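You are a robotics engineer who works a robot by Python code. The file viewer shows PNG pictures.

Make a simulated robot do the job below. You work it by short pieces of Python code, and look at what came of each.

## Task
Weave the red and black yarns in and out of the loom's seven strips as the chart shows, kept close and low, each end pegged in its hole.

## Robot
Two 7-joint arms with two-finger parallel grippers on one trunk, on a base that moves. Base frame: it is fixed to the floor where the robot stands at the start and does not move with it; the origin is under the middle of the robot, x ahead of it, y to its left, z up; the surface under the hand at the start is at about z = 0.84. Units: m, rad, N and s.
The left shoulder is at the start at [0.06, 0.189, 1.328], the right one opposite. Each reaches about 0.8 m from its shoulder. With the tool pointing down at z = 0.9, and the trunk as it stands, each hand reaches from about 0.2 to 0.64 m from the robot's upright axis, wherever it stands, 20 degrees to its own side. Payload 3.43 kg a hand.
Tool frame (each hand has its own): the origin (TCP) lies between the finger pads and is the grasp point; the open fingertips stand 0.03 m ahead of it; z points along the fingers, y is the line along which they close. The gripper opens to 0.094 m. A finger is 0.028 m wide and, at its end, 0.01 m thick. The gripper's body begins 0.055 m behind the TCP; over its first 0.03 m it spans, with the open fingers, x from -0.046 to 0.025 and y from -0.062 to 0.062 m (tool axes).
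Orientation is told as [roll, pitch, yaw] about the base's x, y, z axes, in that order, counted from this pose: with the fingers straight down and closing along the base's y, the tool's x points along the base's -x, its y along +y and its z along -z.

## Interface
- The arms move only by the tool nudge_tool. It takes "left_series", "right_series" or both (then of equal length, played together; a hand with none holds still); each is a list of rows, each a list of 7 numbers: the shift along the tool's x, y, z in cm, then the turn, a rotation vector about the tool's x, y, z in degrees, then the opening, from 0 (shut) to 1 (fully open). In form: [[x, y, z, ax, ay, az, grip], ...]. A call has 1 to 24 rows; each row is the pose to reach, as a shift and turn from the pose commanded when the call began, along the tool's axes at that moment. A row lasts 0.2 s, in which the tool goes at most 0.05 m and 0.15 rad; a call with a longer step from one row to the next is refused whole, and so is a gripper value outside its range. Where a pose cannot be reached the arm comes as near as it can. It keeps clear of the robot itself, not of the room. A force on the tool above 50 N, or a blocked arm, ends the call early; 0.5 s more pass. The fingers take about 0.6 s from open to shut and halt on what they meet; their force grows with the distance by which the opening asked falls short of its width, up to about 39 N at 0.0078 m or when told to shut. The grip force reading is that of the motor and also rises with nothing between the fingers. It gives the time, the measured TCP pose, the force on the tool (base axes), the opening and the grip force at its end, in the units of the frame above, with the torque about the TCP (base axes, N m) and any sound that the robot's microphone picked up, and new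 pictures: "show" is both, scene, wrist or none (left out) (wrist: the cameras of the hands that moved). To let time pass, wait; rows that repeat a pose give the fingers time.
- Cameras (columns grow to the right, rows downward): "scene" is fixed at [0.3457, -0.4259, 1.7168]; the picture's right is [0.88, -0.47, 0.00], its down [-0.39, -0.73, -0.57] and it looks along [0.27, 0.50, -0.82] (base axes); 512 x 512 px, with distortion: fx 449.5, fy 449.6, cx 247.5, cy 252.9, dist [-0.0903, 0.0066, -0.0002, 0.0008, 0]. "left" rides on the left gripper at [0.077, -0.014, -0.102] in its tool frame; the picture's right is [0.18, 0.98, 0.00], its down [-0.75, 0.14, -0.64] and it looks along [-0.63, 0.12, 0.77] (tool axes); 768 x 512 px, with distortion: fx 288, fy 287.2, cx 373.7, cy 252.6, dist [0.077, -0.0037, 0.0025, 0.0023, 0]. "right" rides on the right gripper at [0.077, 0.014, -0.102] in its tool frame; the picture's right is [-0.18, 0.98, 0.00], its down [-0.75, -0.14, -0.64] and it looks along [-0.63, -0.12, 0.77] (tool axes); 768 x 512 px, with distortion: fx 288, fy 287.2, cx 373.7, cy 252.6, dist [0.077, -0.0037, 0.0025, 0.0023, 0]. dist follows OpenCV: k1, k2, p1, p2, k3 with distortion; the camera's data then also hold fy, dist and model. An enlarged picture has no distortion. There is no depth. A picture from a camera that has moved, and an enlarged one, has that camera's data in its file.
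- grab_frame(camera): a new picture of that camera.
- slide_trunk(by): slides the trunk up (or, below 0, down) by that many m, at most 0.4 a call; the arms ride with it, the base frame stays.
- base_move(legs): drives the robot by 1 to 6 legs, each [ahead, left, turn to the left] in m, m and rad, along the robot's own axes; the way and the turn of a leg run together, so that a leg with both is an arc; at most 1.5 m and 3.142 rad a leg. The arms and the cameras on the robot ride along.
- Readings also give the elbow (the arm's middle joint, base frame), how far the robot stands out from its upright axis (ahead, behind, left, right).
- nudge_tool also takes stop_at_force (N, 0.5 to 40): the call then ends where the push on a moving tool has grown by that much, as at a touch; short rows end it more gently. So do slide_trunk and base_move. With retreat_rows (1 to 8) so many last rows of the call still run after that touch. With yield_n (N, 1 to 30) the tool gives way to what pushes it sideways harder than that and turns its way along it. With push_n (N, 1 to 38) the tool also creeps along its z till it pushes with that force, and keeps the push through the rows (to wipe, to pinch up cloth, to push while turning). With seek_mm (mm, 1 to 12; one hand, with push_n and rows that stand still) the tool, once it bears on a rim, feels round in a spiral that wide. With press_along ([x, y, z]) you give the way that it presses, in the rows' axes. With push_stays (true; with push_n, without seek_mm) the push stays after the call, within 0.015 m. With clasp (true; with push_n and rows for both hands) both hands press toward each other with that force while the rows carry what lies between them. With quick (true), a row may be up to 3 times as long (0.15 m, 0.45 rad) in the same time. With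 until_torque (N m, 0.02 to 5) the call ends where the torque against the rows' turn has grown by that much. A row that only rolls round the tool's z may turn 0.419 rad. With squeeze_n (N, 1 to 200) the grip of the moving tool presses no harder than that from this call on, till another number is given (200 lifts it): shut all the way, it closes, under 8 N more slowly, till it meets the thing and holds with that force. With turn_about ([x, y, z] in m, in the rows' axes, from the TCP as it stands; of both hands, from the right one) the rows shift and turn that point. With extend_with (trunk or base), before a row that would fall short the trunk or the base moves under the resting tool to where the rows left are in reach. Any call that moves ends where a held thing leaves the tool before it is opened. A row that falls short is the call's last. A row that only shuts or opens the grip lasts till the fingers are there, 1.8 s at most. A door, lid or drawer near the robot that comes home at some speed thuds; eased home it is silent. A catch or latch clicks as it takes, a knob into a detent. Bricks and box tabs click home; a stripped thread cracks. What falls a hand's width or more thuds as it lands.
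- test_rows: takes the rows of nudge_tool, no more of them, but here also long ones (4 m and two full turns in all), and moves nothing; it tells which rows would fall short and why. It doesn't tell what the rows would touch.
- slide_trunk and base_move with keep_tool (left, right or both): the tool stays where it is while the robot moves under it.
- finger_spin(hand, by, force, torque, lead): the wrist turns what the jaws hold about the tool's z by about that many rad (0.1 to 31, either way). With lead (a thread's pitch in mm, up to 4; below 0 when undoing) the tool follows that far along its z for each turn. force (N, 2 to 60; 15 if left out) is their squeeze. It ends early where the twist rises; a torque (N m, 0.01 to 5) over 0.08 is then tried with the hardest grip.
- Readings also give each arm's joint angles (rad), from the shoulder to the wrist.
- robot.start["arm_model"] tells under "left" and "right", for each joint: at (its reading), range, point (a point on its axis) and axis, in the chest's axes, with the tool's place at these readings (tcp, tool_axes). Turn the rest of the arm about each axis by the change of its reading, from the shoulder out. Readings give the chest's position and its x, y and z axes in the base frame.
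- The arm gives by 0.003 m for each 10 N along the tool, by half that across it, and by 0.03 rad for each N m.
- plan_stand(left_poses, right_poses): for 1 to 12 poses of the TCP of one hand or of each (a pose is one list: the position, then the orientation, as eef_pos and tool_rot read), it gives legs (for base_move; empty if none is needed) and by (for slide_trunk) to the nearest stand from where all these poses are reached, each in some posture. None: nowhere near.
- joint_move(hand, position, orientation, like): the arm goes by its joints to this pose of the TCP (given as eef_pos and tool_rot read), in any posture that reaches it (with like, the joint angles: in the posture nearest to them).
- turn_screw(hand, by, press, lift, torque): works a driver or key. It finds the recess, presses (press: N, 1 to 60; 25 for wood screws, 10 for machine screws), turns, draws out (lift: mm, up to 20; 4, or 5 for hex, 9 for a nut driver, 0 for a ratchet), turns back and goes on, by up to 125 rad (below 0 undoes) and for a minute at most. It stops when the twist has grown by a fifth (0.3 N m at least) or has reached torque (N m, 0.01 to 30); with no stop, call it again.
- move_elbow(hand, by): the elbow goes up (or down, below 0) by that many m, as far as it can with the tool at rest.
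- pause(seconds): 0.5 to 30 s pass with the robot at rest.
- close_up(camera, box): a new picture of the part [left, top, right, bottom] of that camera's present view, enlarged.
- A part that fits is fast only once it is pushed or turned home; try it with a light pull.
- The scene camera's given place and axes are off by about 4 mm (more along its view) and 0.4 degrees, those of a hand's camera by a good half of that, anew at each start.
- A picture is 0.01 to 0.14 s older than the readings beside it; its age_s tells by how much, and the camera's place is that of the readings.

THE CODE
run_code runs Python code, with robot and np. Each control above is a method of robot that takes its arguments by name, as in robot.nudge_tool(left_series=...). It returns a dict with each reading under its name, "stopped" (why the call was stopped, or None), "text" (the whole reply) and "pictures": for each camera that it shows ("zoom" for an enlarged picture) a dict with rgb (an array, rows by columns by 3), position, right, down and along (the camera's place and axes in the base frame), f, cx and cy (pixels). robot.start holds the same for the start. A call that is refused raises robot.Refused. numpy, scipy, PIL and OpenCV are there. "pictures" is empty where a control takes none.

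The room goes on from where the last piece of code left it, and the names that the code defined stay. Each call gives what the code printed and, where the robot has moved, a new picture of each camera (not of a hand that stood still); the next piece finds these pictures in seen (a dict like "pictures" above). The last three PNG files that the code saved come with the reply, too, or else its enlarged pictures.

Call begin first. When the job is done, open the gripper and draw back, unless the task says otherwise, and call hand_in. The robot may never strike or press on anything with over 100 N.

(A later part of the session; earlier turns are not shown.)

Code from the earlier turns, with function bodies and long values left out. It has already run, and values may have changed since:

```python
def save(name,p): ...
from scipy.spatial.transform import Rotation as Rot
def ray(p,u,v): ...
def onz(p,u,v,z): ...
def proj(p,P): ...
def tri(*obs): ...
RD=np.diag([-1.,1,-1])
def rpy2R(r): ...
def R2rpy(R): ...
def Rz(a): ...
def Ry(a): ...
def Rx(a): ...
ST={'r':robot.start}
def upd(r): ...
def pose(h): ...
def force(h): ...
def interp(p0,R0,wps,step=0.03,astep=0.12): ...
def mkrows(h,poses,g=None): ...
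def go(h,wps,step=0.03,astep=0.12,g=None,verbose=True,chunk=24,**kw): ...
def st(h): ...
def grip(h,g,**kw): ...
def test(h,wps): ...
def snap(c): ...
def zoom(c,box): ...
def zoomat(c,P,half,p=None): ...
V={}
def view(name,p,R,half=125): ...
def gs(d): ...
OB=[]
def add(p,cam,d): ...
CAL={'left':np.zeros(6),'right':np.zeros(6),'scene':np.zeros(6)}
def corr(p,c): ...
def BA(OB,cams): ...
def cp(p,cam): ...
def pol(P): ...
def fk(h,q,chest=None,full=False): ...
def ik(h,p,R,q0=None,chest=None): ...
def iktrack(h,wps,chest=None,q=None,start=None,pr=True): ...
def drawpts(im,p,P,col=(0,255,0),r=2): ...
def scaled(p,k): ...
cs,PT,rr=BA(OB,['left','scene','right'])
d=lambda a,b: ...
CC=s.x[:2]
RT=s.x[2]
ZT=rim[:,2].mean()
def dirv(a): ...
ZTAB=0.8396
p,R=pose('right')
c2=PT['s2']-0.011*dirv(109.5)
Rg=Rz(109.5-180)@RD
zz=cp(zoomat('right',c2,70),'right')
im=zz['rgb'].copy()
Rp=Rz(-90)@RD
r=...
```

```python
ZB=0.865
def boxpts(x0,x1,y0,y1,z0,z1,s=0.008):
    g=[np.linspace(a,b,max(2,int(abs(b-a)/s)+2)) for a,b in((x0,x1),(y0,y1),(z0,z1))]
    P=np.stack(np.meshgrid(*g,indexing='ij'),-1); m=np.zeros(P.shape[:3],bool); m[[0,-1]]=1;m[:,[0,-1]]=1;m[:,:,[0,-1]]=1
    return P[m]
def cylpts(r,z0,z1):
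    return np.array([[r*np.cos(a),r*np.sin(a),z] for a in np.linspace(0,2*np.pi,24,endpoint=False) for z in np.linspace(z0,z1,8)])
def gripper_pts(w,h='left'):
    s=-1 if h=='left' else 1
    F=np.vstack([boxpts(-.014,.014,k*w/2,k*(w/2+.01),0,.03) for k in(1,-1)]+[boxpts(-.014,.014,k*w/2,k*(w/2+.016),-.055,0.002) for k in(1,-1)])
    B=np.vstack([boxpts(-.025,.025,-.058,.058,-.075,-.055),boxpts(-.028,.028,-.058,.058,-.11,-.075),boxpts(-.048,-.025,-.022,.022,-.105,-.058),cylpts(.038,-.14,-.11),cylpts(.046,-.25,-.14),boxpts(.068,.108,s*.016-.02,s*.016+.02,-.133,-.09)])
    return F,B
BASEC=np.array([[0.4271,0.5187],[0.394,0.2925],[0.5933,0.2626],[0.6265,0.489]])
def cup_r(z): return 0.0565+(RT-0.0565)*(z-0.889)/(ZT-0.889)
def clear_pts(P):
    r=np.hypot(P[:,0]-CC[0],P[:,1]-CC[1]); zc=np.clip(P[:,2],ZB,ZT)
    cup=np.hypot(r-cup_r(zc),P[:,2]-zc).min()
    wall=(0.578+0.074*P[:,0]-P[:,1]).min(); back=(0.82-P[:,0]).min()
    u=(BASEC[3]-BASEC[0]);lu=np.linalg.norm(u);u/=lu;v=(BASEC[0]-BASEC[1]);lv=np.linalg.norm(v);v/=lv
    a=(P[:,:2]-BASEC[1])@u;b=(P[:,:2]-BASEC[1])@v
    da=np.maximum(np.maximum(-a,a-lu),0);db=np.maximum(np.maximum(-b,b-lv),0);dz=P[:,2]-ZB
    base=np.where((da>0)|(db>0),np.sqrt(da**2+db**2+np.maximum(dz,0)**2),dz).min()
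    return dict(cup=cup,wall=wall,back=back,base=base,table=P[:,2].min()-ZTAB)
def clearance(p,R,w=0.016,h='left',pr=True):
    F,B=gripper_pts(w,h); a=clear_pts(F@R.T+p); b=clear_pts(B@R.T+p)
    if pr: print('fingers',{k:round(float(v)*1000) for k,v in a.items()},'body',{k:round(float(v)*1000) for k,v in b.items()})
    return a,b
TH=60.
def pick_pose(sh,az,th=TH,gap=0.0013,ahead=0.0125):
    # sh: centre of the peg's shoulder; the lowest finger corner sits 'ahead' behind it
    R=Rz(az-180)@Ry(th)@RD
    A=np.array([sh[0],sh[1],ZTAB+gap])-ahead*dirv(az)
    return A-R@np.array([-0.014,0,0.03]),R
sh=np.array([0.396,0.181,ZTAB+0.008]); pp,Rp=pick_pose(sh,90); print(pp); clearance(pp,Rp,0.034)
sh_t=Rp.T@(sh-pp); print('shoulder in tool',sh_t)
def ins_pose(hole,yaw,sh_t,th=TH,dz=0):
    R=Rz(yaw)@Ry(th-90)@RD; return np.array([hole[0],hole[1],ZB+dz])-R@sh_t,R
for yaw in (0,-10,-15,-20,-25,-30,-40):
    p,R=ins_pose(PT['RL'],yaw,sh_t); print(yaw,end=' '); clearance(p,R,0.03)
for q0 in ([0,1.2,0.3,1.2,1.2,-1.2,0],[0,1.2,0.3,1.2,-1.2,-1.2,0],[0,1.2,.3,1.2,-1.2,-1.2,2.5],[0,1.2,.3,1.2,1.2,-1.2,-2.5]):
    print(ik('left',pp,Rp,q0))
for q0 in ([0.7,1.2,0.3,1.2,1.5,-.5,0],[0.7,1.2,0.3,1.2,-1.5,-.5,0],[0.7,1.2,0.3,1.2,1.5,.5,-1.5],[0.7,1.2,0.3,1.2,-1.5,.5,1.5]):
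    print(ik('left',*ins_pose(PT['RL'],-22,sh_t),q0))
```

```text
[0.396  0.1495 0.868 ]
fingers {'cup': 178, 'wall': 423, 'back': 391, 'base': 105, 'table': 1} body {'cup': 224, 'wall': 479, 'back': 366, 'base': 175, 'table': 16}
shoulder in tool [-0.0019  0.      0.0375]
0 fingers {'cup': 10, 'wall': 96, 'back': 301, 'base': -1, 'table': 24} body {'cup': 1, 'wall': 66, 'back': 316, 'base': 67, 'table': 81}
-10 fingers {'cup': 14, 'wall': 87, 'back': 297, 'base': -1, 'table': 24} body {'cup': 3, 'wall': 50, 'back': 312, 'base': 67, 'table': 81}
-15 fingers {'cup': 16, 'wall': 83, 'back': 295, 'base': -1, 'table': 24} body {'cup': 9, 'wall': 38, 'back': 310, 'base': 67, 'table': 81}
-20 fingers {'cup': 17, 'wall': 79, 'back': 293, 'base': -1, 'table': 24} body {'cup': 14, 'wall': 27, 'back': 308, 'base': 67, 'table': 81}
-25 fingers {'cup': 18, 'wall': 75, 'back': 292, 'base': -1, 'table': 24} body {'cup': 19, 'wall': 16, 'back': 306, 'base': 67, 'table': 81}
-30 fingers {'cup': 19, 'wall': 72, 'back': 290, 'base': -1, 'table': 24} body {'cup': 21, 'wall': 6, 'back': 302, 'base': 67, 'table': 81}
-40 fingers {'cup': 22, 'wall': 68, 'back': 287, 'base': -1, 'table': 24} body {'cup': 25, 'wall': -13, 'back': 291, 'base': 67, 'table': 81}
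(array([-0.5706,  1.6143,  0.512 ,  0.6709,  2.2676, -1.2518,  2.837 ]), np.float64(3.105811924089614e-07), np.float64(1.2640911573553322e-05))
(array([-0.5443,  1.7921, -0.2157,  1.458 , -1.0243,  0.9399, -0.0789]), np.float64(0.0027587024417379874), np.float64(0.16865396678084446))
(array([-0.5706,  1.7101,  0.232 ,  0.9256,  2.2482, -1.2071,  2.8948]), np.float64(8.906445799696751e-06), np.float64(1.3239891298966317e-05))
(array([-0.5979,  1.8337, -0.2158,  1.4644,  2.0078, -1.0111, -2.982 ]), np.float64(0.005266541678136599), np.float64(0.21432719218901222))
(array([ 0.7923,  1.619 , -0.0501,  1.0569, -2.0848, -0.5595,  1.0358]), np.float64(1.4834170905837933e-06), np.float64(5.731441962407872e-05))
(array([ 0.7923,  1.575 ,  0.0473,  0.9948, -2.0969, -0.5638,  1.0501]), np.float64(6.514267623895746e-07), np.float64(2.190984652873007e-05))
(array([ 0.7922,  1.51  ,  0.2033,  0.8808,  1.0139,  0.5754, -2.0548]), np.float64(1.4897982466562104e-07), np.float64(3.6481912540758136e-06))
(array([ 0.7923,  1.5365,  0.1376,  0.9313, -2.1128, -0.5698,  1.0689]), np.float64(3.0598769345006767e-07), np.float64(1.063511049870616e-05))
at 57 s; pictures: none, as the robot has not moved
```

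```python
for th in (45,50,55):
    pp,Rp=pick_pose(sh,90,th,ahead=0.028*np.cos(np.radians(th))+0.0); sh_t=Rp.T@(sh-pp)
    for yaw in (-5,-10,-15,-20):
        p,R=ins_pose(PT['RL'],yaw,sh_t,th); a,b_=clearance(p,R,0.03,pr=False); print(th,yaw,'cup %.0f wall %.0f'%(min(a['cup'],b_['cup'])*1e3,b_['wall']*1e3),end=' | ')
    print()
ch=np.array(ST['r']['chest position'])
for xy in ([0.40,0.18],[0.45,0.14],[0.52,0.18],[0.55,0.05],[0.45,0.0]):
  for dz in (0,-0.12):
    s_=''
    for az in (-90,-60,-30,30,50,70,90):
        pp,Rp=pick_pose(np.array([*xy,0.848]),az)
        w=pp-0.205*Rp[:,2]; a1=np.arctan2(w[1]-0.189,w[0]-0.06); sg=-1 if np.sin(np.radians(az)-a1)>0 else 1
        q,e,er=ik('left',pp,Rp,[a1,1.3,0.3,1.2,sg*1.5,0.7,0],ch+[0,0,dz])
        s_+=' %d:%s(%.1f %.2f %.1f)'%(az,'ok' if e<1e-4 and er<1e-3 else 'X',*q[4:])
    print(xy,dz,s_)
```

```text
45 -5 cup 15 wall 54 | 45 -10 cup 15 wall 37 | 45 -15 cup 15 wall 21 | 45 -20 cup 16 wall 5 | 
50 -5 cup 9 wall 56 | 50 -10 cup 15 wall 41 | 50 -15 cup 16 wall 26 | 50 -20 cup 16 wall 12 | 
55 -5 cup 3 wall 57 | 55 -10 cup 9 wall 45 | 55 -15 cup 15 wall 32 | 55 -20 cup 16 wall 19 | 
[0.4, 0.18] 0  -90:X(1.1 0.94 0.1) -60:X(1.6 0.94 -0.1) -30:X(2.1 0.94 -0.0) 30:X(-2.0 0.94 -0.0) 50:X(-1.6 0.94 -0.1) 70:X(-1.3 0.94 0.1) 90:X(-1.0 0.94 -0.1)
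[0.4, 0.18] -0.12  -90:X(1.1 0.94 0.1) -60:X(1.6 0.94 -0.1) -30:X(2.1 0.94 -0.0) 30:X(-2.0 0.94 0.0) 50:X(-1.6 0.94 -0.1) 70:X(-1.4 0.94 0.1) 90:X(-1.0 0.94 -0.1)
[0.45, 0.14] 0  -90:X(1.2 0.94 0.2) -60:X(1.6 0.94 0.2) -30:X(2.3 0.94 0.1) 30:X(-1.9 0.94 -0.3) 50:X(-1.6 0.94 -0.1) 70:X(-1.3 0.94 -0.1) 90:X(-1.0 0.94 -0.2)
[0.45, 0.14] -0.12  -90:X(1.2 0.94 0.2) -60:X(1.6 0.94 0.2) -30:X(2.3 0.94 0.0) 30:X(-1.9 0.94 -0.2) 50:X(-1.6 0.94 -0.1) 70:X(-1.3 0.94 -0.1) 90:X(-1.0 0.94 -0.2)
[0.52, 0.18] 0  -90:X(1.1 0.94 0.4) -60:X(1.6 0.94 0.2) -30:ok(2.2 0.94 0.2) 30:ok(-2.1 0.94 -0.2) 50:X(-1.6 0.94 -0.5) 70:X(-1.3 0.94 -0.3) 90:X(-1.1 0.94 -0.4)
[0.52, 0.18] -0.12  -90:X(1.1 0.94 0.4) -60:X(1.6 0.94 0.2) -30:ok(2.2 0.94 0.2) 30:ok(-2.1 0.94 -0.2) 50:X(-1.6 0.94 -0.5) 70:X(-1.4 0.94 -0.3) 90:X(-1.1 0.94 -0.4)
[0.55, 0.05] 0  -90:X(1.3 0.94 0.5) -60:ok(1.8 0.94 0.4) -30:ok(2.7 0.94 0.1) 30:ok(-1.7 0.94 -0.5) 50:X(-1.4 0.94 -0.5) 70:X(-1.1 0.94 -0.5) 90:X(-0.9 0.94 -0.5)
[0.55, 0.05] -0.12  -90:X(1.3 0.94 0.5) -60:ok(1.8 0.94 0.4) -30:ok(2.7 0.94 0.1) 30:ok(-1.7 0.94 -0.5) 50:X(-1.4 0.94 -0.4) 70:X(-1.1 0.94 -0.5) 90:X(-0.9 0.94 -0.5)
[0.45, 0.0] 0  -90:X(1.5 0.94 0.2) -60:ok(2.0 0.94 0.2) -30:X(2.8 0.94 0.1) 30:X(-1.6 0.94 -0.3) 50:X(-1.3 0.94 -0.3) 70:X(-1.0 0.94 -0.3) 90:X(-0.8 0.94 -0.3)
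[0.45, 0.0] -0.12  -90:X(1.5 0.94 0.1) -60:X(2.0 0.94 0.2) -30:X(2.8 0.94 0.1) 30:X(-1.6 0.94 -0.3) 50:X(-1.3 0.94 -0.2) 70:X(-1.0 0.94 -0.3) 90:X(-0.8 0.94 -0.3)
at 57 s; pictures: none, as the robot has not moved
```

```python
for th in (45,50):
 for xy in ([0.40,0.18],[0.447,0.135],[0.50,0.20],[0.55,0.05],[0.45,0.0]):
    s_=''
    for az in (-90,-70,-50,-30,30,50,70,90):
        pp,Rp=pick_pose(np.array([*xy,0.848]),az,th)
        w=pp-0.205*Rp[:,2]; a1=np.arctan2(w[1]-0.189,w[0]-0.06); sg=-1 if np.sin(np.radians(az)-a1)>0 else 1
        q,e,er=ik('left',pp,Rp,[a1,1.3,0.0,1.4,sg*1.5,0.7,0],ch)
        s_+=' %d:%s(%.1f %.2f %.2f)'%(az,'ok' if e<1e-4 and er<1e-3 else 'X',q[4],q[5],er)
    print(th,xy,s_)
```

```text
45 [0.4, 0.18]  -90:ok(1.0 0.84 0.00) -70:ok(1.5 0.78 0.00) -50:ok(2.0 0.88 0.00) -30:ok(2.4 0.94 0.00) 30:ok(-2.3 0.94 0.00) 50:ok(-2.0 0.86 0.00) 70:ok(-1.5 0.77 0.00) 90:ok(-1.0 0.85 0.00)
45 [0.447, 0.135]  -90:ok(1.1 0.87 0.00) -70:ok(1.6 0.79 0.00) -50:ok(2.2 0.88 0.00) -30:ok(2.6 0.94 0.00) 30:ok(-2.3 0.92 0.00) 50:ok(-1.7 0.79 0.00) 70:ok(-1.2 0.83 0.00) 90:X(-0.8 0.94 0.05)
45 [0.5, 0.2]  -90:X(0.9 0.94 0.08) -70:ok(1.2 0.84 0.00) -50:ok(1.8 0.77 0.00) -30:ok(2.4 0.87 0.00) 30:ok(-2.5 0.88 0.00) 50:ok(-1.9 0.78 0.00) 70:ok(-1.3 0.81 0.00) 90:X(-0.9 0.94 0.06)
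45 [0.55, 0.05]  -90:X(1.0 0.94 0.04) -70:ok(1.5 0.74 0.00) -50:ok(2.2 0.71 0.00) -30:ok(2.8 0.78 0.00) 30:ok(-1.8 0.70 0.00) 50:ok(-1.2 0.86 0.00) 70:X(-0.9 0.94 0.15) 90:X(-0.7 0.94 0.33)
45 [0.45, 0.0]  -90:ok(1.5 0.79 0.00) -70:ok(2.0 0.81 0.00) -50:ok(2.6 0.94 0.00) -30:X(2.8 0.61 0.05) 30:ok(-1.7 0.77 0.00) 50:ok(-1.2 0.87 0.00) 70:X(-0.9 0.94 0.10) 90:X(-0.7 0.94 0.25)
50 [0.4, 0.18]  -90:ok(1.0 0.94 0.00) -70:ok(1.4 0.86 0.00) -50:ok(1.9 0.94 0.00) -30:ok(2.3 0.94 0.00) 30:ok(-2.2 0.94 0.00) 50:ok(-1.9 0.93 0.00) 70:ok(-1.4 0.86 0.00) 90:X(-1.0 0.94 0.01)
50 [0.447, 0.135]  -90:X(1.1 0.94 0.02) -70:ok(1.6 0.87 0.00) -50:ok(2.1 0.94 0.00) -30:ok(2.5 0.94 0.00) 30:ok(-2.1 0.94 0.00) 50:ok(-1.7 0.88 0.00) 70:ok(-1.2 0.93 0.00) 90:X(-0.9 0.94 0.12)
50 [0.5, 0.2]  -90:X(1.0 0.94 0.15) -70:ok(1.2 0.94 0.00) -50:ok(1.8 0.86 0.00) -30:ok(2.3 0.94 0.00) 30:ok(-2.4 0.94 0.00) 50:ok(-1.9 0.87 0.00) 70:ok(-1.3 0.91 0.00) 90:X(-1.0 0.94 0.13)
50 [0.55, 0.05]  -90:X(1.1 0.94 0.10) -70:ok(1.5 0.83 0.00) -50:ok(2.2 0.81 0.00) -30:ok(2.8 0.90 0.00) 30:ok(-1.8 0.80 0.00) 50:X(-1.2 0.94 0.01) 70:X(-1.0 0.94 0.21) 90:X(-0.8 0.94 0.40)
50 [0.45, 0.0]  -90:ok(1.4 0.88 0.00) -70:ok(2.0 0.90 0.00) -50:ok(2.5 0.94 0.00) -30:X(2.8 0.73 0.06) 30:ok(-1.7 0.86 0.00) 50:X(-1.2 0.94 0.02) 70:X(-0.9 0.94 0.17) 90:X(-0.7 0.94 0.32)
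at 57 s; pictures: none, as the robot has not moved
```

```python
TH=46.
pp,Rp=pick_pose(sh,90,TH,ahead=0.014)
wps=[([0.39,0.22,1.08],Rz(-60)@RD),([0.396,0.16,0.98],Rz(-90)@Ry(15)@RD),(pp+[0,0,0.045],Rp)]
iktrack('left',wps+[(pp,Rp)]); test('left',wps+[(pp,Rp)])
go('left',wps,g=0.36,astep=0.12)
V['p1']=zoomat('left',sh-[0,0.008,0],70); save('a.png',V['p1'])
V['p1s']=zoomat('scene',sh+[0.02,-0.02,0],45); save('b.png',V['p1s'])
```

```text
[0.39 0.22 1.08] q [ 0.1   0.5   0.46  1.91  0.    0.27 -1.15] err 0.0000 0.000 wrist [0.39  0.22  1.285]
[0.396 0.16  0.98 ] q [-0.24  0.66  0.84  1.45 -0.79  0.36 -0.57] err 0.0000 0.000 wrist [0.396 0.107 1.178]
[0.396 0.155 0.917] q [-0.49  1.16  0.73  1.02 -0.91  0.93 -0.26] err 0.0000 0.000 wrist [0.396 0.008 1.059]
[0.396 0.155 0.872] q [-0.49  1.35  0.67  0.89 -0.91  0.93 -0.26] err 0.0000 0.000 wrist [0.396 0.008 1.014]
every row is in reach
left t 61.8 p [0.3959 0.1549 0.9161] rpy [  0.1  46.4 -89.7] F [1.0, 0.2, 0.3] w 0.0336 gf 0.0 q [-0.496, 1.173, 0.693, 1.058, -0.918, 0.925, -0.236] el [0.3164, 0.0558, 1.3146]
at 62 s; pictures: scene, left, a.png, b.png
```

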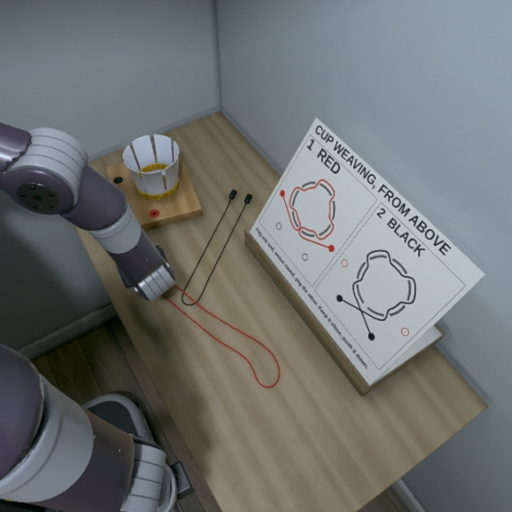

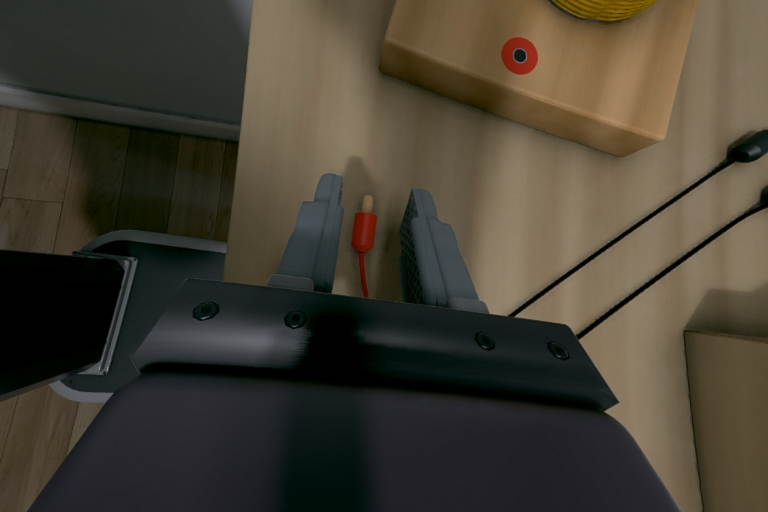

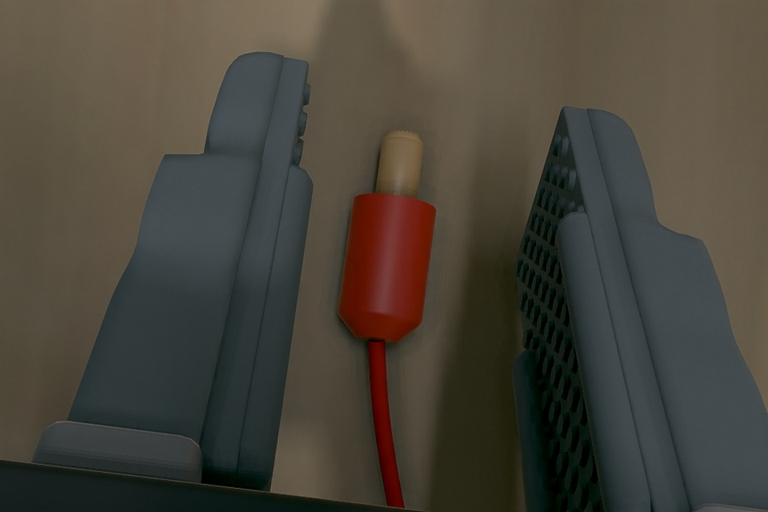

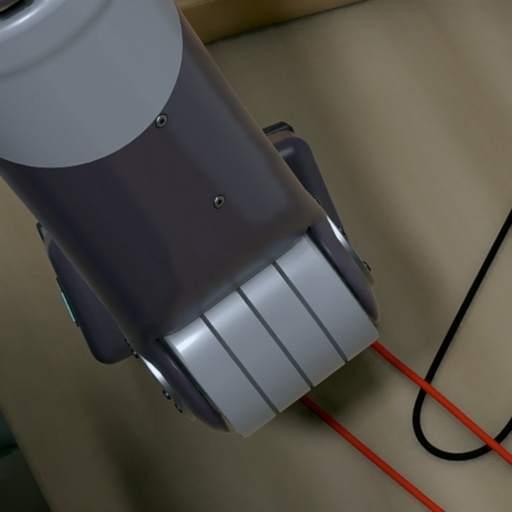

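```python
ZP=ZTAB+0.008
q=cp(V['p1'],'left'); t_,s_,e_=[onz(q,*uv,ZP) for uv in ((403,132),(395,202),(377,340))]
az=np.degrees(np.arctan2(*(t_-e_)[[1,0]])); print(t_,s_,e_,az,np.linalg.norm(t_-e_))
q=cp(seen['left'],'left'); print('RR',onz(q,519.5,56,ZB),PT['RR'])
def settle(h,p,R,tol=0.0006,n=3):
    for i in range(n):
        a,B=pose(h)
        if np.linalg.norm(a-p)<tol and Rot.from_matrix(B.T@R).magnitude()<0.008: break
        go(h,[(p,R)],verbose=False)
    st(h)
pp,Rp=pick_pose(s_,az,TH,gap=0.0,ahead=0.014)
go('left',[(pp+[0,0,0.008],Rp)],step=0.012); settle('left',pp+[0,0,0.008],Rp)
r=go('left',[(pp+[0,0,-0.003],Rp)],step=0.001,stop_at_force=3); print(pp)
save('a.png',zoomat('left',s_,70))
```

```text
[0.3969 0.1981 0.8476] [0.3973 0.1845 0.8476] [0.3977 0.1581 0.8476] 91.20805578438915 0.0399963378056271
RR [0.4844 0.3072 0.865 ] [0.485  0.3019 0.8664]
left t 62.9 p [0.3989 0.1604 0.8793] rpy [ -0.3  45.9 -89.5] F [0.7, -0.6, -0.1] w 0.0336 gf 0.1 q [-0.475, 1.326, 0.641, 0.942, -0.913, 0.925, -0.258] el [0.3149, 0.057, 1.28]
left t 64.8 p [0.3993 0.1575 0.8794] rpy [ -0.5  46.  -89.2] F [-0.1, 0.8, 1.0] w 0.0336 gf 0.0 q [-0.48, 1.335, 0.634, 0.937, -0.899, 0.934, -0.264] el [0.3156, 0.0555, 1.2759]
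STOP stopped in row 11 (left hand): the force on the tool changed by as much as was asked; the commanded pose now lies on the row's line, as far along as the tool got err 0.0043
left t 67.6 p [0.3965 0.1591 0.8716] rpy [  0.1  46.  -88.8] F [-0.5, 0.2, 0.0] w 0.0336 gf 0.0 q [-0.478, 1.36, 0.632, 0.92, -0.906, 0.927, -0.251] el [0.3131, 0.0578, 1.2724]
[0.3979 0.1586 0.8705]
at 68 s; pictures: scene, left, a.png
```

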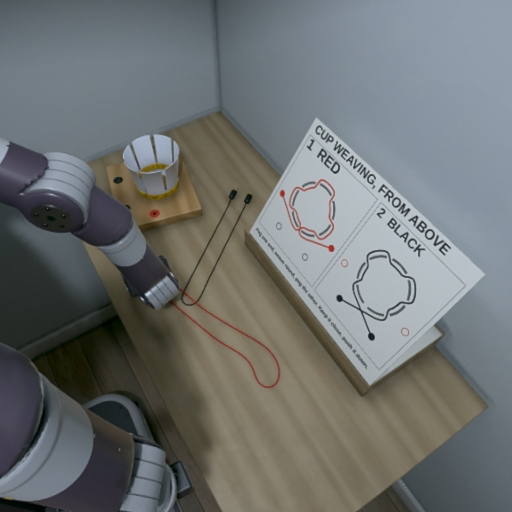

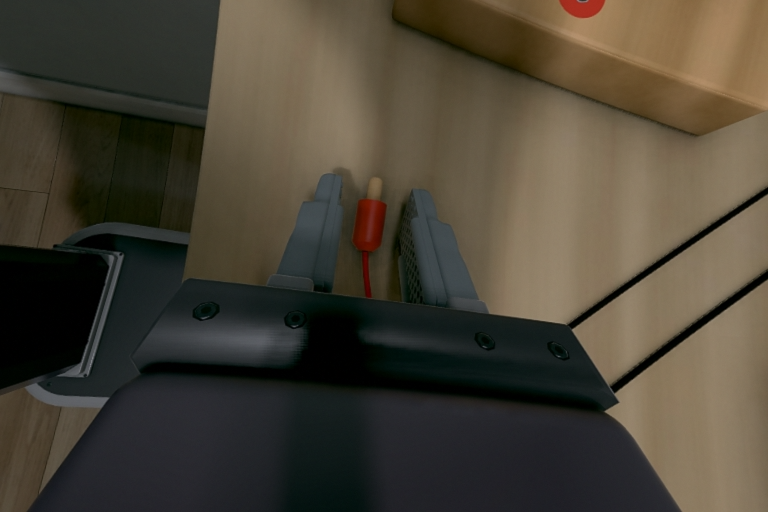

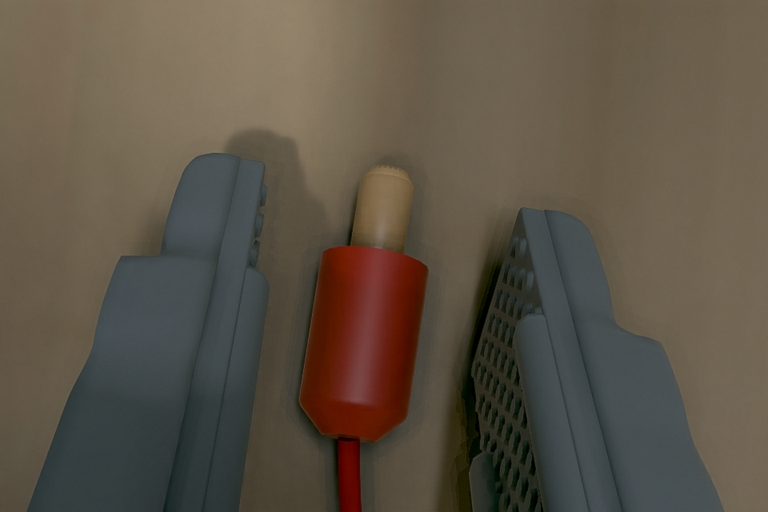

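```python
grip('left',0.0,squeeze_n=32)
p,R=pose('left'); 
V['g1']=zoomat('left',s_,70); q=cp(V['g1'],'left'); save('a.png',q); pg=(p,R)
go('left',[(p+[0,0,0.06],R)],step=0.015)
V['g2']=zoomat('left',s_+[0,0,0.06],70); save('b.png',V['g2'])
```

```text
left t 68.6 p [0.3962 0.1582 0.8705] rpy [ -0.1  46.2 -88.8] F [0.8, -0.7, 3.0] w 0.0147 gf 27.9 q [-0.48, 1.365, 0.628, 0.916, -0.904, 0.932, -0.253] el [0.3131, 0.0578, 1.2724]
left t 69.9 p [0.397  0.159  0.9295] rpy [ -0.1  46.1 -88.8] F [0.0, -0.4, 0.7] w 0.0146 gf 27.9 q [-0.482, 1.122, 0.698, 1.096, -0.909, 0.929, -0.246] el [0.3194, 0.0541, 1.3288]
at 70 s; pictures: scene, left, a.png, b.png
```

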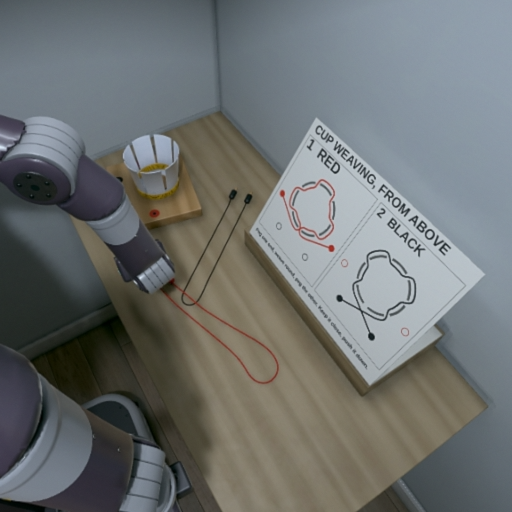

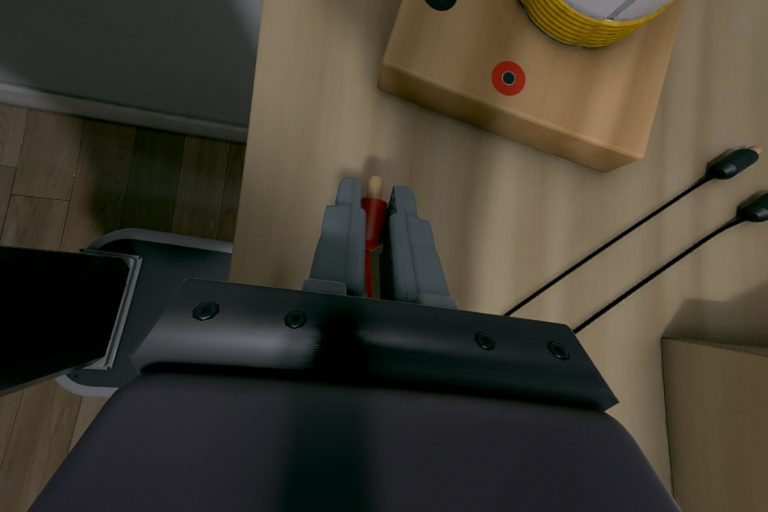

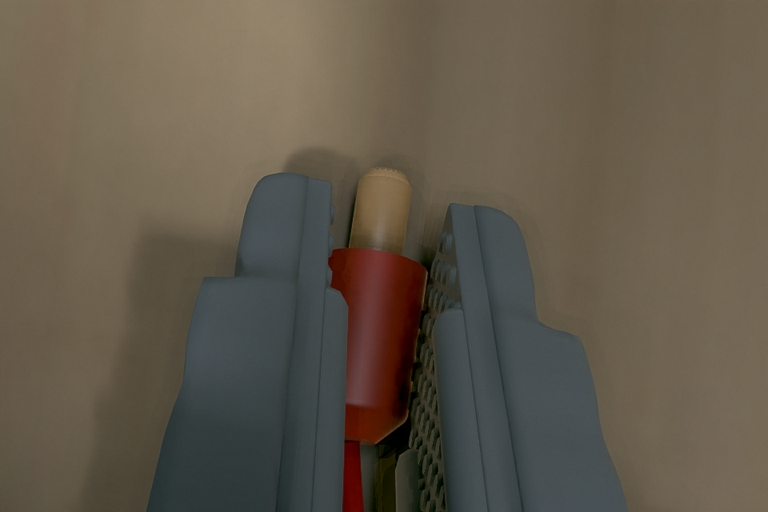

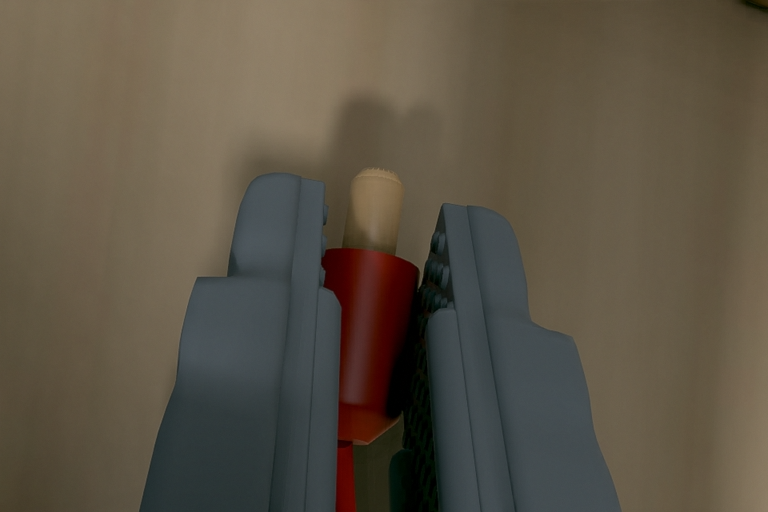

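```python
def peg_in_tool(q,pg,tip,ex):
    t_,e_=onz(q,*tip,ZP),onz(q,*ex,ZP); p,R=pg
    return R.T@(t_-p),R.T@(t_-e_)/np.linalg.norm(t_-e_)
tip_t,ax_t=peg_in_tool(cp(V['g1'],'left'),pg,(386,171),(352,440)); print(tip_t,ax_t,np.degrees(np.arctan2(ax_t[0],ax_t[2])))
def up_R(yaw,ax_t):
    a=np.degrees(np.arctan2(ax_t[0],ax_t[2])); return Rz(yaw)@Ry(-a)@RD
def tip_pose(P,R,tip_t): return np.array(P)-R@tip_t,R
Ri=up_R(-11,ax_t); print(Ri@ax_t)
RL=PT['RL'].copy()
wps=[([0.40,0.21,0.97],Rz(-60)@RD),tip_pose([0.42,0.30,0.92],up_R(-5,ax_t),tip_t),tip_pose([0.42,0.46,0.91],Ri,tip_t),tip_pose([0.47,RL[1]+0.005,0.90],Ri,tip_t),tip_pose([RL[0],RL[1],ZB+0.012],Ri,tip_t)]
iktrack('left',wps)
def pathclear(h,wps,w=0.016):
    m={}
    for p,R in interp(*pose(h),wps,0.015,0.1):
        a,b_=clearance(p,R,w,h,pr=False)
        for k in a: m[k]=min(m.get(k,9),a[k],b_[k])
    print({k:round(float(v)*1000) for k,v in m.items()}); return m
pathclear('left',wps); test('left',wps)
```

```text
[0.0108 0.0008 0.0444] [ 0.6923 -0.0115  0.7215] 43.819129482338234
[-0.0022 -0.0113 -0.9999]
[0.4  0.21 0.97] q [ 0.07  0.68  0.8   1.49  0.01  0.16 -1.13] err 0.0000 0.000 wrist [0.4   0.21  1.175]
[0.397 0.301 0.96 ] q [ 0.6   0.4   1.64  1.03  2.32  0.69 -2.98] err 0.0011 0.059 wrist [0.261 0.324 1.11 ]
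[0.397 0.464 0.95 ] q [ 1.    0.83  1.15  0.86  1.62  0.7  -2.7 ] err 0.0000 0.000 wrist [0.258 0.491 1.097]
[0.447 0.493 0.94 ] q [ 0.93  1.05  0.92  0.74  1.53  0.68 -2.5 ] err 0.0000 0.000 wrist [0.308 0.52  1.087]
[0.489 0.488 0.917] q [ 0.85  1.24  0.77  0.64  1.52  0.64 -2.39] err 0.0000 0.000 wrist [0.35  0.515 1.064]
{'cup': 17, 'wall': 28, 'back': 297, 'base': 20, 'table': 46}
left hand would fall short: row 2 (row 2: joint 3, 7 at its end (1 is at the shoulder); short by 0.029 m and 0.401 rad; another posture of the arm reaches the last pose; with extend_with the robot looks for a place from which the rows are in reach)
at 70 s; pictures: scene
```

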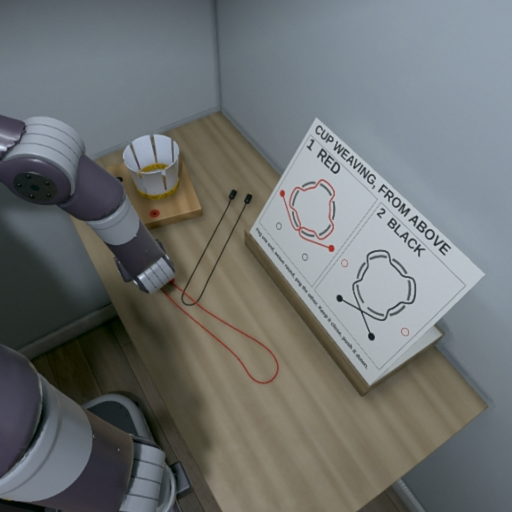

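```python
wps=[([0.40,0.21,0.96],Rz(-70)@RD),([0.40,0.33,0.95],Rz(-30)@RD),([0.41,0.45,0.95],Rz(-15)@RD),([0.435,0.49,0.945],Rz(-15)@Ry(-22)@RD),tip_pose([0.48,RL[1]+0.005,0.895],Ri,tip_t),tip_pose([RL[0],RL[1],ZB+0.012],Ri,tip_t)]
iktrack('left',wps); pathclear('left',wps); r=test('left',wps)
if 'short' not in r['text']:
    go('left',wps[:4],step=0.02,astep=0.1)
```

```text
[0.4  0.21 0.96] q [ 0.07  0.69  0.85  1.43  0.01  0.16 -1.3 ] err 0.0000 0.000 wrist [0.4   0.21  1.165]
[0.4  0.33 0.95] q [ 0.4   0.79  0.79  1.33  0.01  0.23 -0.93] err 0.0000 0.000 wrist [0.4   0.33  1.155]
[0.41 0.45 0.95] q [ 0.65  0.98  0.62  1.1   0.    0.45 -0.91] err 0.0000 0.000 wrist [0.41  0.45  1.155]
[0.435 0.49  0.945] q [ 0.82  0.95  0.92  0.74  0.79  0.49 -1.78] err 0.0000 0.000 wrist [0.361 0.51  1.135]
[0.457 0.493 0.935] q [ 0.91  1.05  1.16  0.36  1.36  0.69 -2.27] err 0.0000 0.000 wrist [0.318 0.52  1.082]
[0.489 0.488 0.917] q [ 0.85  1.21  1.01  0.31  1.37  0.66 -2.2 ] err 0.0000 0.000 wrist [0.35  0.515 1.064]
{'cup': 17, 'wall': 28, 'back': 297, 'base': 20, 'table': 46}
every row is in reach
left t 77.2 p [0.4338 0.4886 0.946 ] rpy [ -0.1 -22.1 -15.3] F [1.1, -0.1, -0.1] w 0.0146 gf 27.7 q [0.82, 1.03, 0.661, 1.004, 0.941, 0.428, -1.951] el [0.2597, 0.398, 1.3622]
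at 77 s; pictures: scene, left
```

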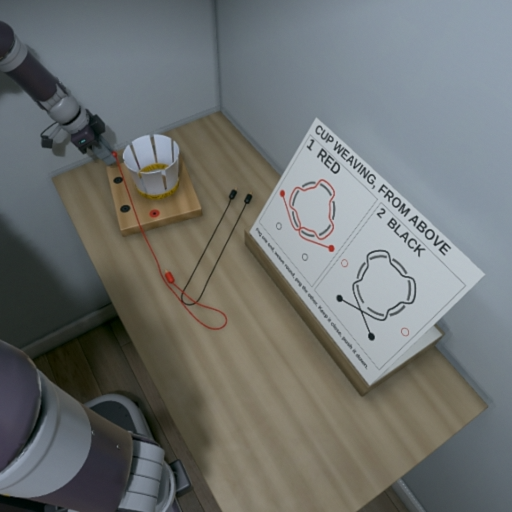

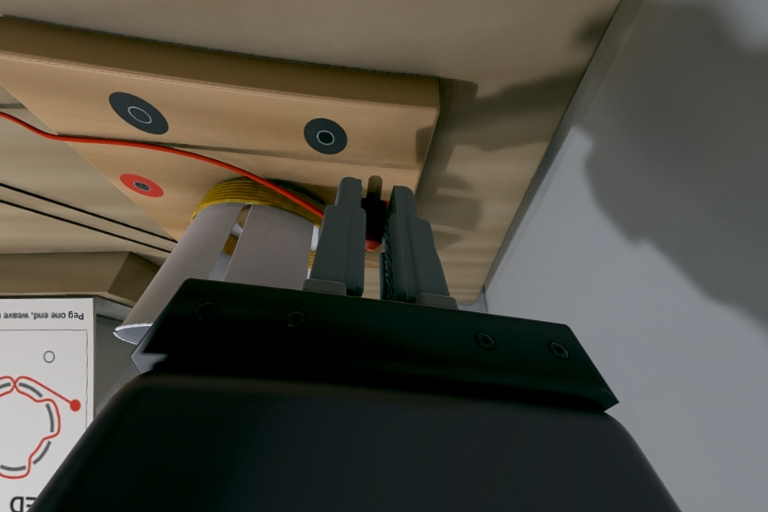

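```python
go('left',wps[4:5],step=0.012,astep=0.08)
V['i0']=zoomat('left',[RL[0]-0.01,RL[1],ZB+0.005],70); V['i0p']=pose('left'); save('b.png',V['i0'])
go('left',wps[5:],step=0.008,astep=0.08)
V['i1']=zoomat('left',[RL[0],RL[1],ZB+0.008],50); V['i1p']=pose('left')
q=cp(V['i1'],'left'); im=q['rgb'].copy(); p,R=pose('left'); T=p+R@tip_t
drawpts(im,q,[T,[T[0],T[1],ZB]]); drawpts(im,q,[[RL[0],RL[1],ZB]],(0,0,255)); save('a.png',im); print(T)
```

```text
left t 78.9 p [0.4597 0.4935 0.9324] rpy [  0.1 -43.8 -11.1] F [-0.3, -0.4, 0.2] w 0.0146 gf 27.6 q [0.906, 1.086, 0.942, 0.649, 1.506, 0.667, -2.443] el [0.227, 0.3983, 1.3087]
left t 80.4 p [0.489  0.487  0.9164] rpy [  0.1 -43.8 -11.1] F [-0.1, 0.2, -0.3] w 0.0146 gf 27.3 q [0.845, 1.223, 0.815, 0.611, 1.52, 0.639, -2.393] el [0.2435, 0.396, 1.2847]
[0.5116 0.4834 0.8769]
at 80 s; pictures: scene, left, b.png, a.png
```

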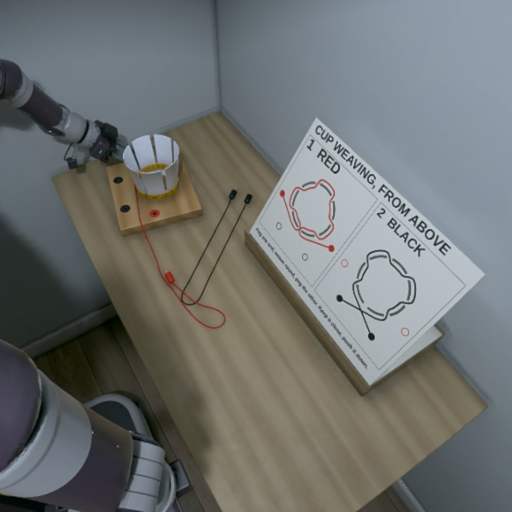

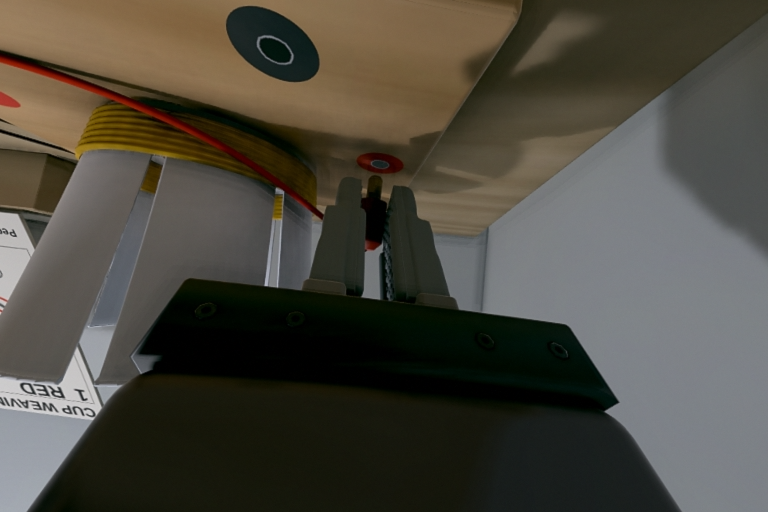

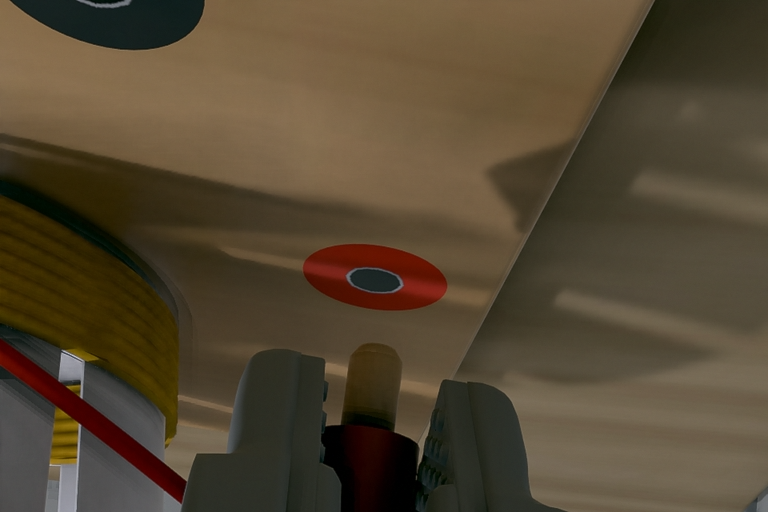

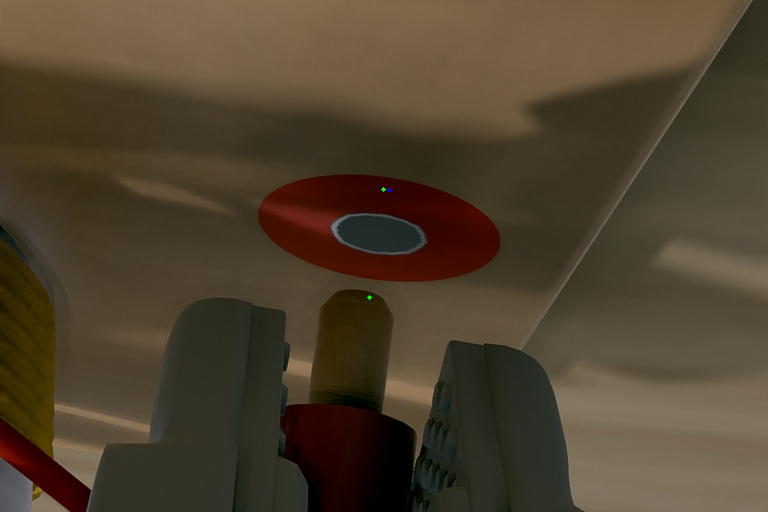

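```python
add(V['i0'],'left',dict(RL=(375,280)))
add(V['i1'],'left',dict(RL=(379,233.5)))
V['i1b']=zoom('left',[200,0,350,100]); save('a.png',V['i1b'])
for k in ('i0','i1'):
    p,R=V[k+'p']; q=V[k]; print(k,R.T@(q['position']-p),R.T@q['along'],R.T@q['right'])
    o,d=ray(cp(q,'left'),*{'i0':(376,350),'i1':(357,299)}[k]); o=R.T@(o-p); d=R.T@d; print(o+d*((tip_t-o)@d))
print(tri((cp(V['i0'],'left'),375,280),(cp(V['i1'],'left'),379,233.5)))
cs,PT2,rr=BA(OB,['left','scene','right']); print(cs)
for k in ['t1','s1','e1','RL','BL','BR','RR','sc','a0']: print(k,PT2[k])
for o,e in zip(OB,rr):
    if np.abs(e).max()>3: print(o[1],o[2],o[3],e)
```

```text
i0 [ 0.0765 -0.0154 -0.1029] [-0.6315  0.116   0.7667] [0.1838 0.983  0.0025]
[ 0.0094 -0.0018  0.044 ]
i1 [ 0.0774 -0.0143 -0.1032] [-0.6303  0.1161  0.7677] [0.1821 0.9833 0.0007]
[ 0.0104 -0.0004  0.0443]
(array([0.4907, 0.4852, 0.8795]), array([0.0005, 0.0005]))
rms px 0.987917142254511 max 5.4595290906552805
{'left': array([ 0.    , -0.0017,  0.0016, -0.0033,  0.0052, -0.0059]), 'scene': array([ 0.0012, -0.001 , -0.0022,  0.005 ,  0.0076, -0.0002]), 'right': array([ 0.0004, -0.    ,  0.0002, -0.0044, -0.001 , -0.0011])}
t1 [ 0.5295 -0.0754  0.8493]
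s1 [ 0.5342 -0.0881  0.8491]
e1 [ 0.5435 -0.1133  0.849 ]
RL [0.5113 0.4836 0.8702]
BL [0.4412 0.4544 0.8668]
BR [0.4258 0.3513 0.8667]
RR [0.485  0.3019 0.8667]
sc [0.5284 0.3888 0.8778]
a0 [0.4633 0.4039 0.9749]
left RL [375. 280.] [ 5.4595 -1.0069]
at 80 s; pictures: a.png
```

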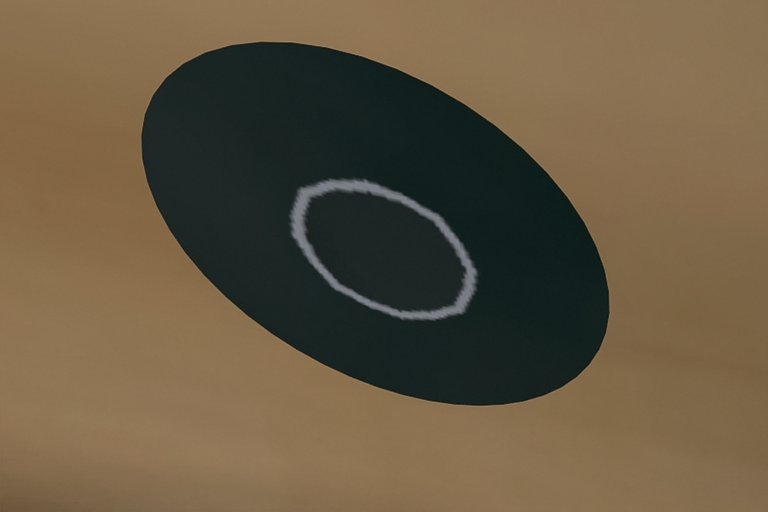

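```python
add(V['i1b'],'left',dict(BL=(383,249)))
cs,PT,rr=BA(OB,['left','scene','right']); CAL.update(cs); print(cs)
for k in ['RL','BL','BR','RR','sc','a0']: print(k,PT[k])
ZB=0.8696; RL=PT['RL'].copy()
def tip_vs_hole(q,tipuv,holeuv,hole,tip_t,p,R):
    o,d=ray(q,*tipuv); T=o+d*((p+R@tip_t-o)@d)
    o,d=ray(q,*holeuv); H=o+d*((hole-o)@d)
    return T,H
p,R=V['i1p']; T,H=tip_vs_hole(cp(V['i1'],'left'),(357,299),(379,233.5),RL,tip_t,p,R); print(T,H)
dxy=H-T; dxy[2]=0
go('left',[(p+dxy+[0,0,-(T[2]-H[2])+0.003],R)],step=0.003)
V['i2']=zoomat('left',[RL[0],RL[1],ZB+0.006],45); save('a.png',V['i2'])
```

```text
rms px 1.0034788273831545 max 5.614642943843364
{'left': array([ 0.0002, -0.0017,  0.0005, -0.0052,  0.0045, -0.0053]), 'scene': array([ 0.0016, -0.0001, -0.0031,  0.0064,  0.0072, -0.0001]), 'right': array([ 0.0004,  0.0004, -0.0003, -0.0044, -0.0011, -0.0009])}
RL [0.5118 0.4837 0.87  ]
BL [0.4413 0.4543 0.8692]
BR [0.4259 0.3514 0.8679]
RR [0.485  0.302  0.8678]
sc [0.5283 0.3887 0.8794]
a0 [0.4632 0.4039 0.9761]
[0.5117 0.4824 0.8773] [0.5118 0.4838 0.8699]
left t 81.2 p [0.4896 0.4893 0.9126] rpy [  0.1 -43.8 -11.1] F [0.3, -0.1, -0.3] w 0.0146 gf 27.4 q [0.848, 1.246, 0.799, 0.599, 1.511, 0.641, -2.386] el [0.2428, 0.395, 1.2832]
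at 81 s; pictures: scene, left, a.png
```

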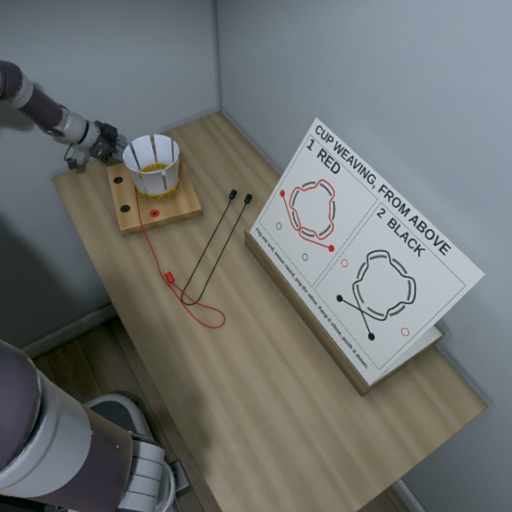

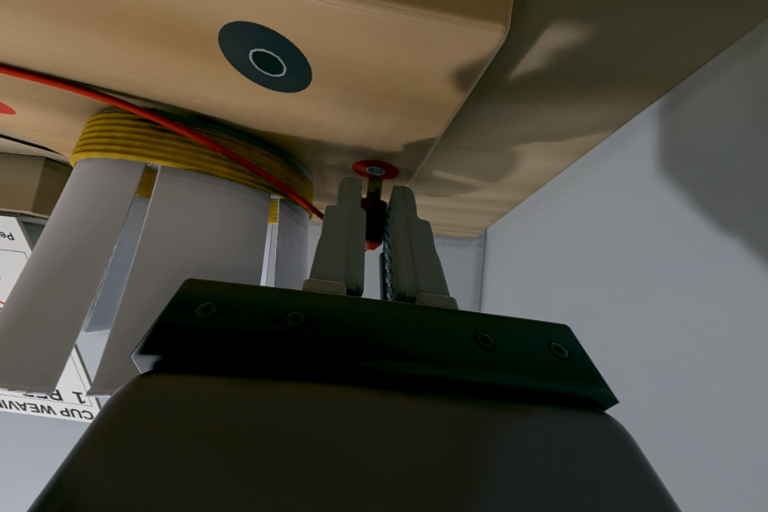

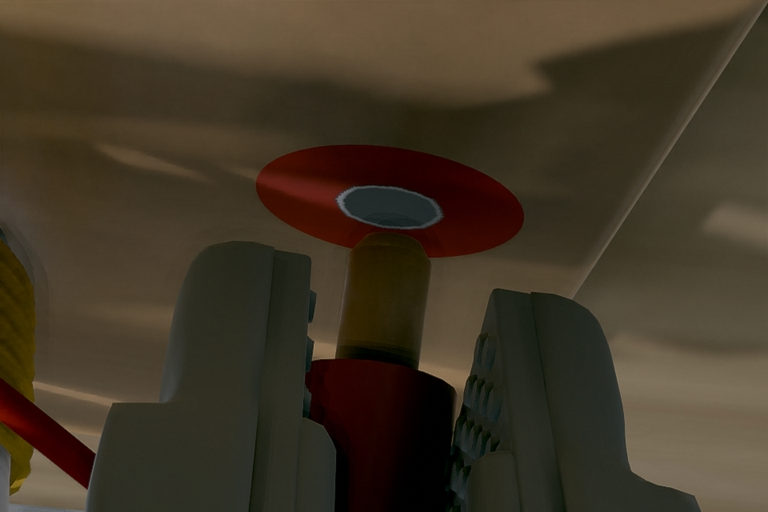

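```python
p,R=pose('left')
r=go('left',[(p+[0,-0.0003,-0.014],R)],step=0.001,stop_at_force=6)
print([l for l in r['text'].split('\n') if 'sound' in l or 'click' in l or 'torque' in l])
save('a.png',zoomat('left',[RL[0],RL[1],ZB+0.006],45))
p,R=pose('left'); print(p+R@tip_t, p+R@np.array([0.014,0,0.03]))
```

```text
STOP stopped in row 15 (left hand): the force on the tool changed by as much as was asked; the commanded pose now lies on the row's line, as far along as the tool got err 0.0044
left t 84.7 p [0.4893 0.4879 0.9028] rpy [ -0.3 -43.8 -10.9] F [-2.1, -1.0, 1.0] w 0.0146 gf 27.5 q [0.846, 1.306, 0.766, 0.567, 1.503, 0.644, -2.374] el [0.2437, 0.3937, 1.2687]
['left_ft_torque: [-0.04, 0.01, 0.0]', 'right_ft_torque: [0.02, -0.05, 0.01]']
[0.5119 0.4841 0.8633] [0.4998 0.4857 0.8715]
at 85 s; pictures: scene, left, a.png
```

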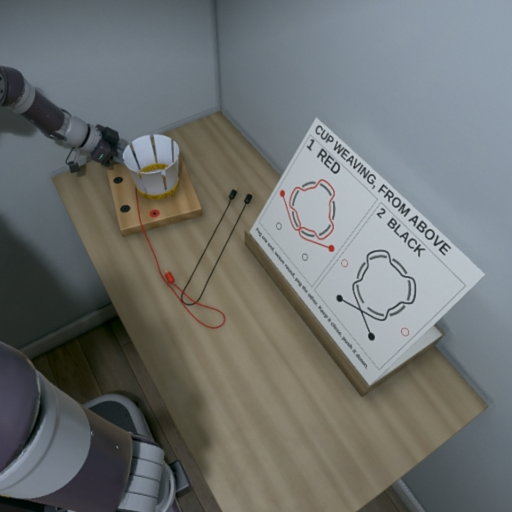

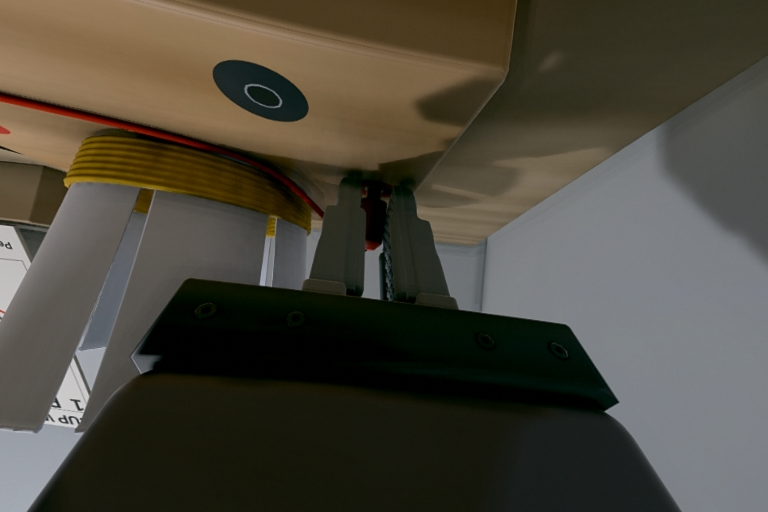

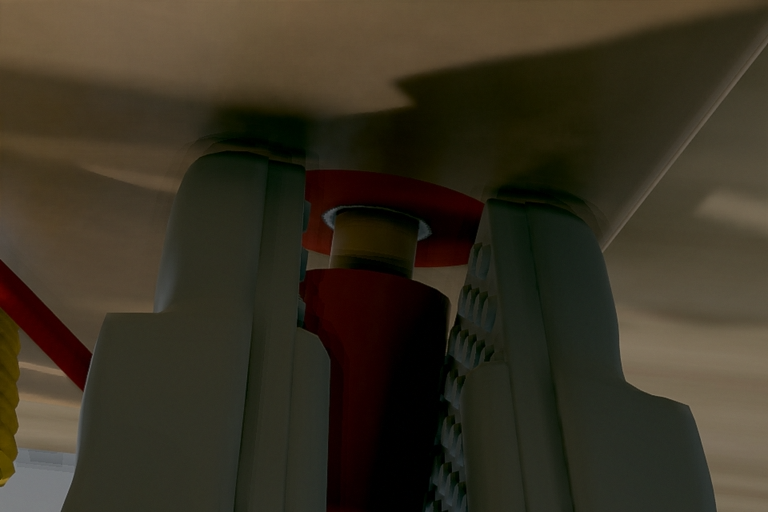

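```python
grip('left',0.23)
save('b.png',zoomat('left',[RL[0],RL[1],ZB+0.006],45))
p,R=pose('left'); fw=dirv(-11)
p2=p+fw*0.006+[0,0,0.008]; clearance(p2,R,0.022)
go('left',[(p2,R)],step=0.004)
save('a.png',zoomat('left',[RL[0],RL[1],ZB+0.008],45))
```

```text
left t 85.2 p [0.4889 0.4897 0.9018] rpy [ -0.3 -43.8 -11. ] F [1.3, 0.3, 0.2] w 0.0217 gf 0.5 q [0.848, 1.307, 0.763, 0.567, 1.497, 0.646, -2.37] el [0.2421, 0.3966, 1.2688]
fingers {'cup': 16, 'wall': 87, 'back': 291, 'base': 9, 'table': 39} body {'cup': 14, 'wall': 34, 'back': 326, 'base': 63, 'table': 60}
left t 86.1 p [0.4952 0.4861 0.9091] rpy [ -0.3 -43.8 -11. ] F [0.3, 0.2, -0.3] w 0.0217 gf 0.0 q [0.834, 1.281, 0.77, 0.581, 1.501, 0.639, -2.358] el [0.2454, 0.3947, 1.2772]
at 86 s; pictures: scene, left, b.png, a.png
```

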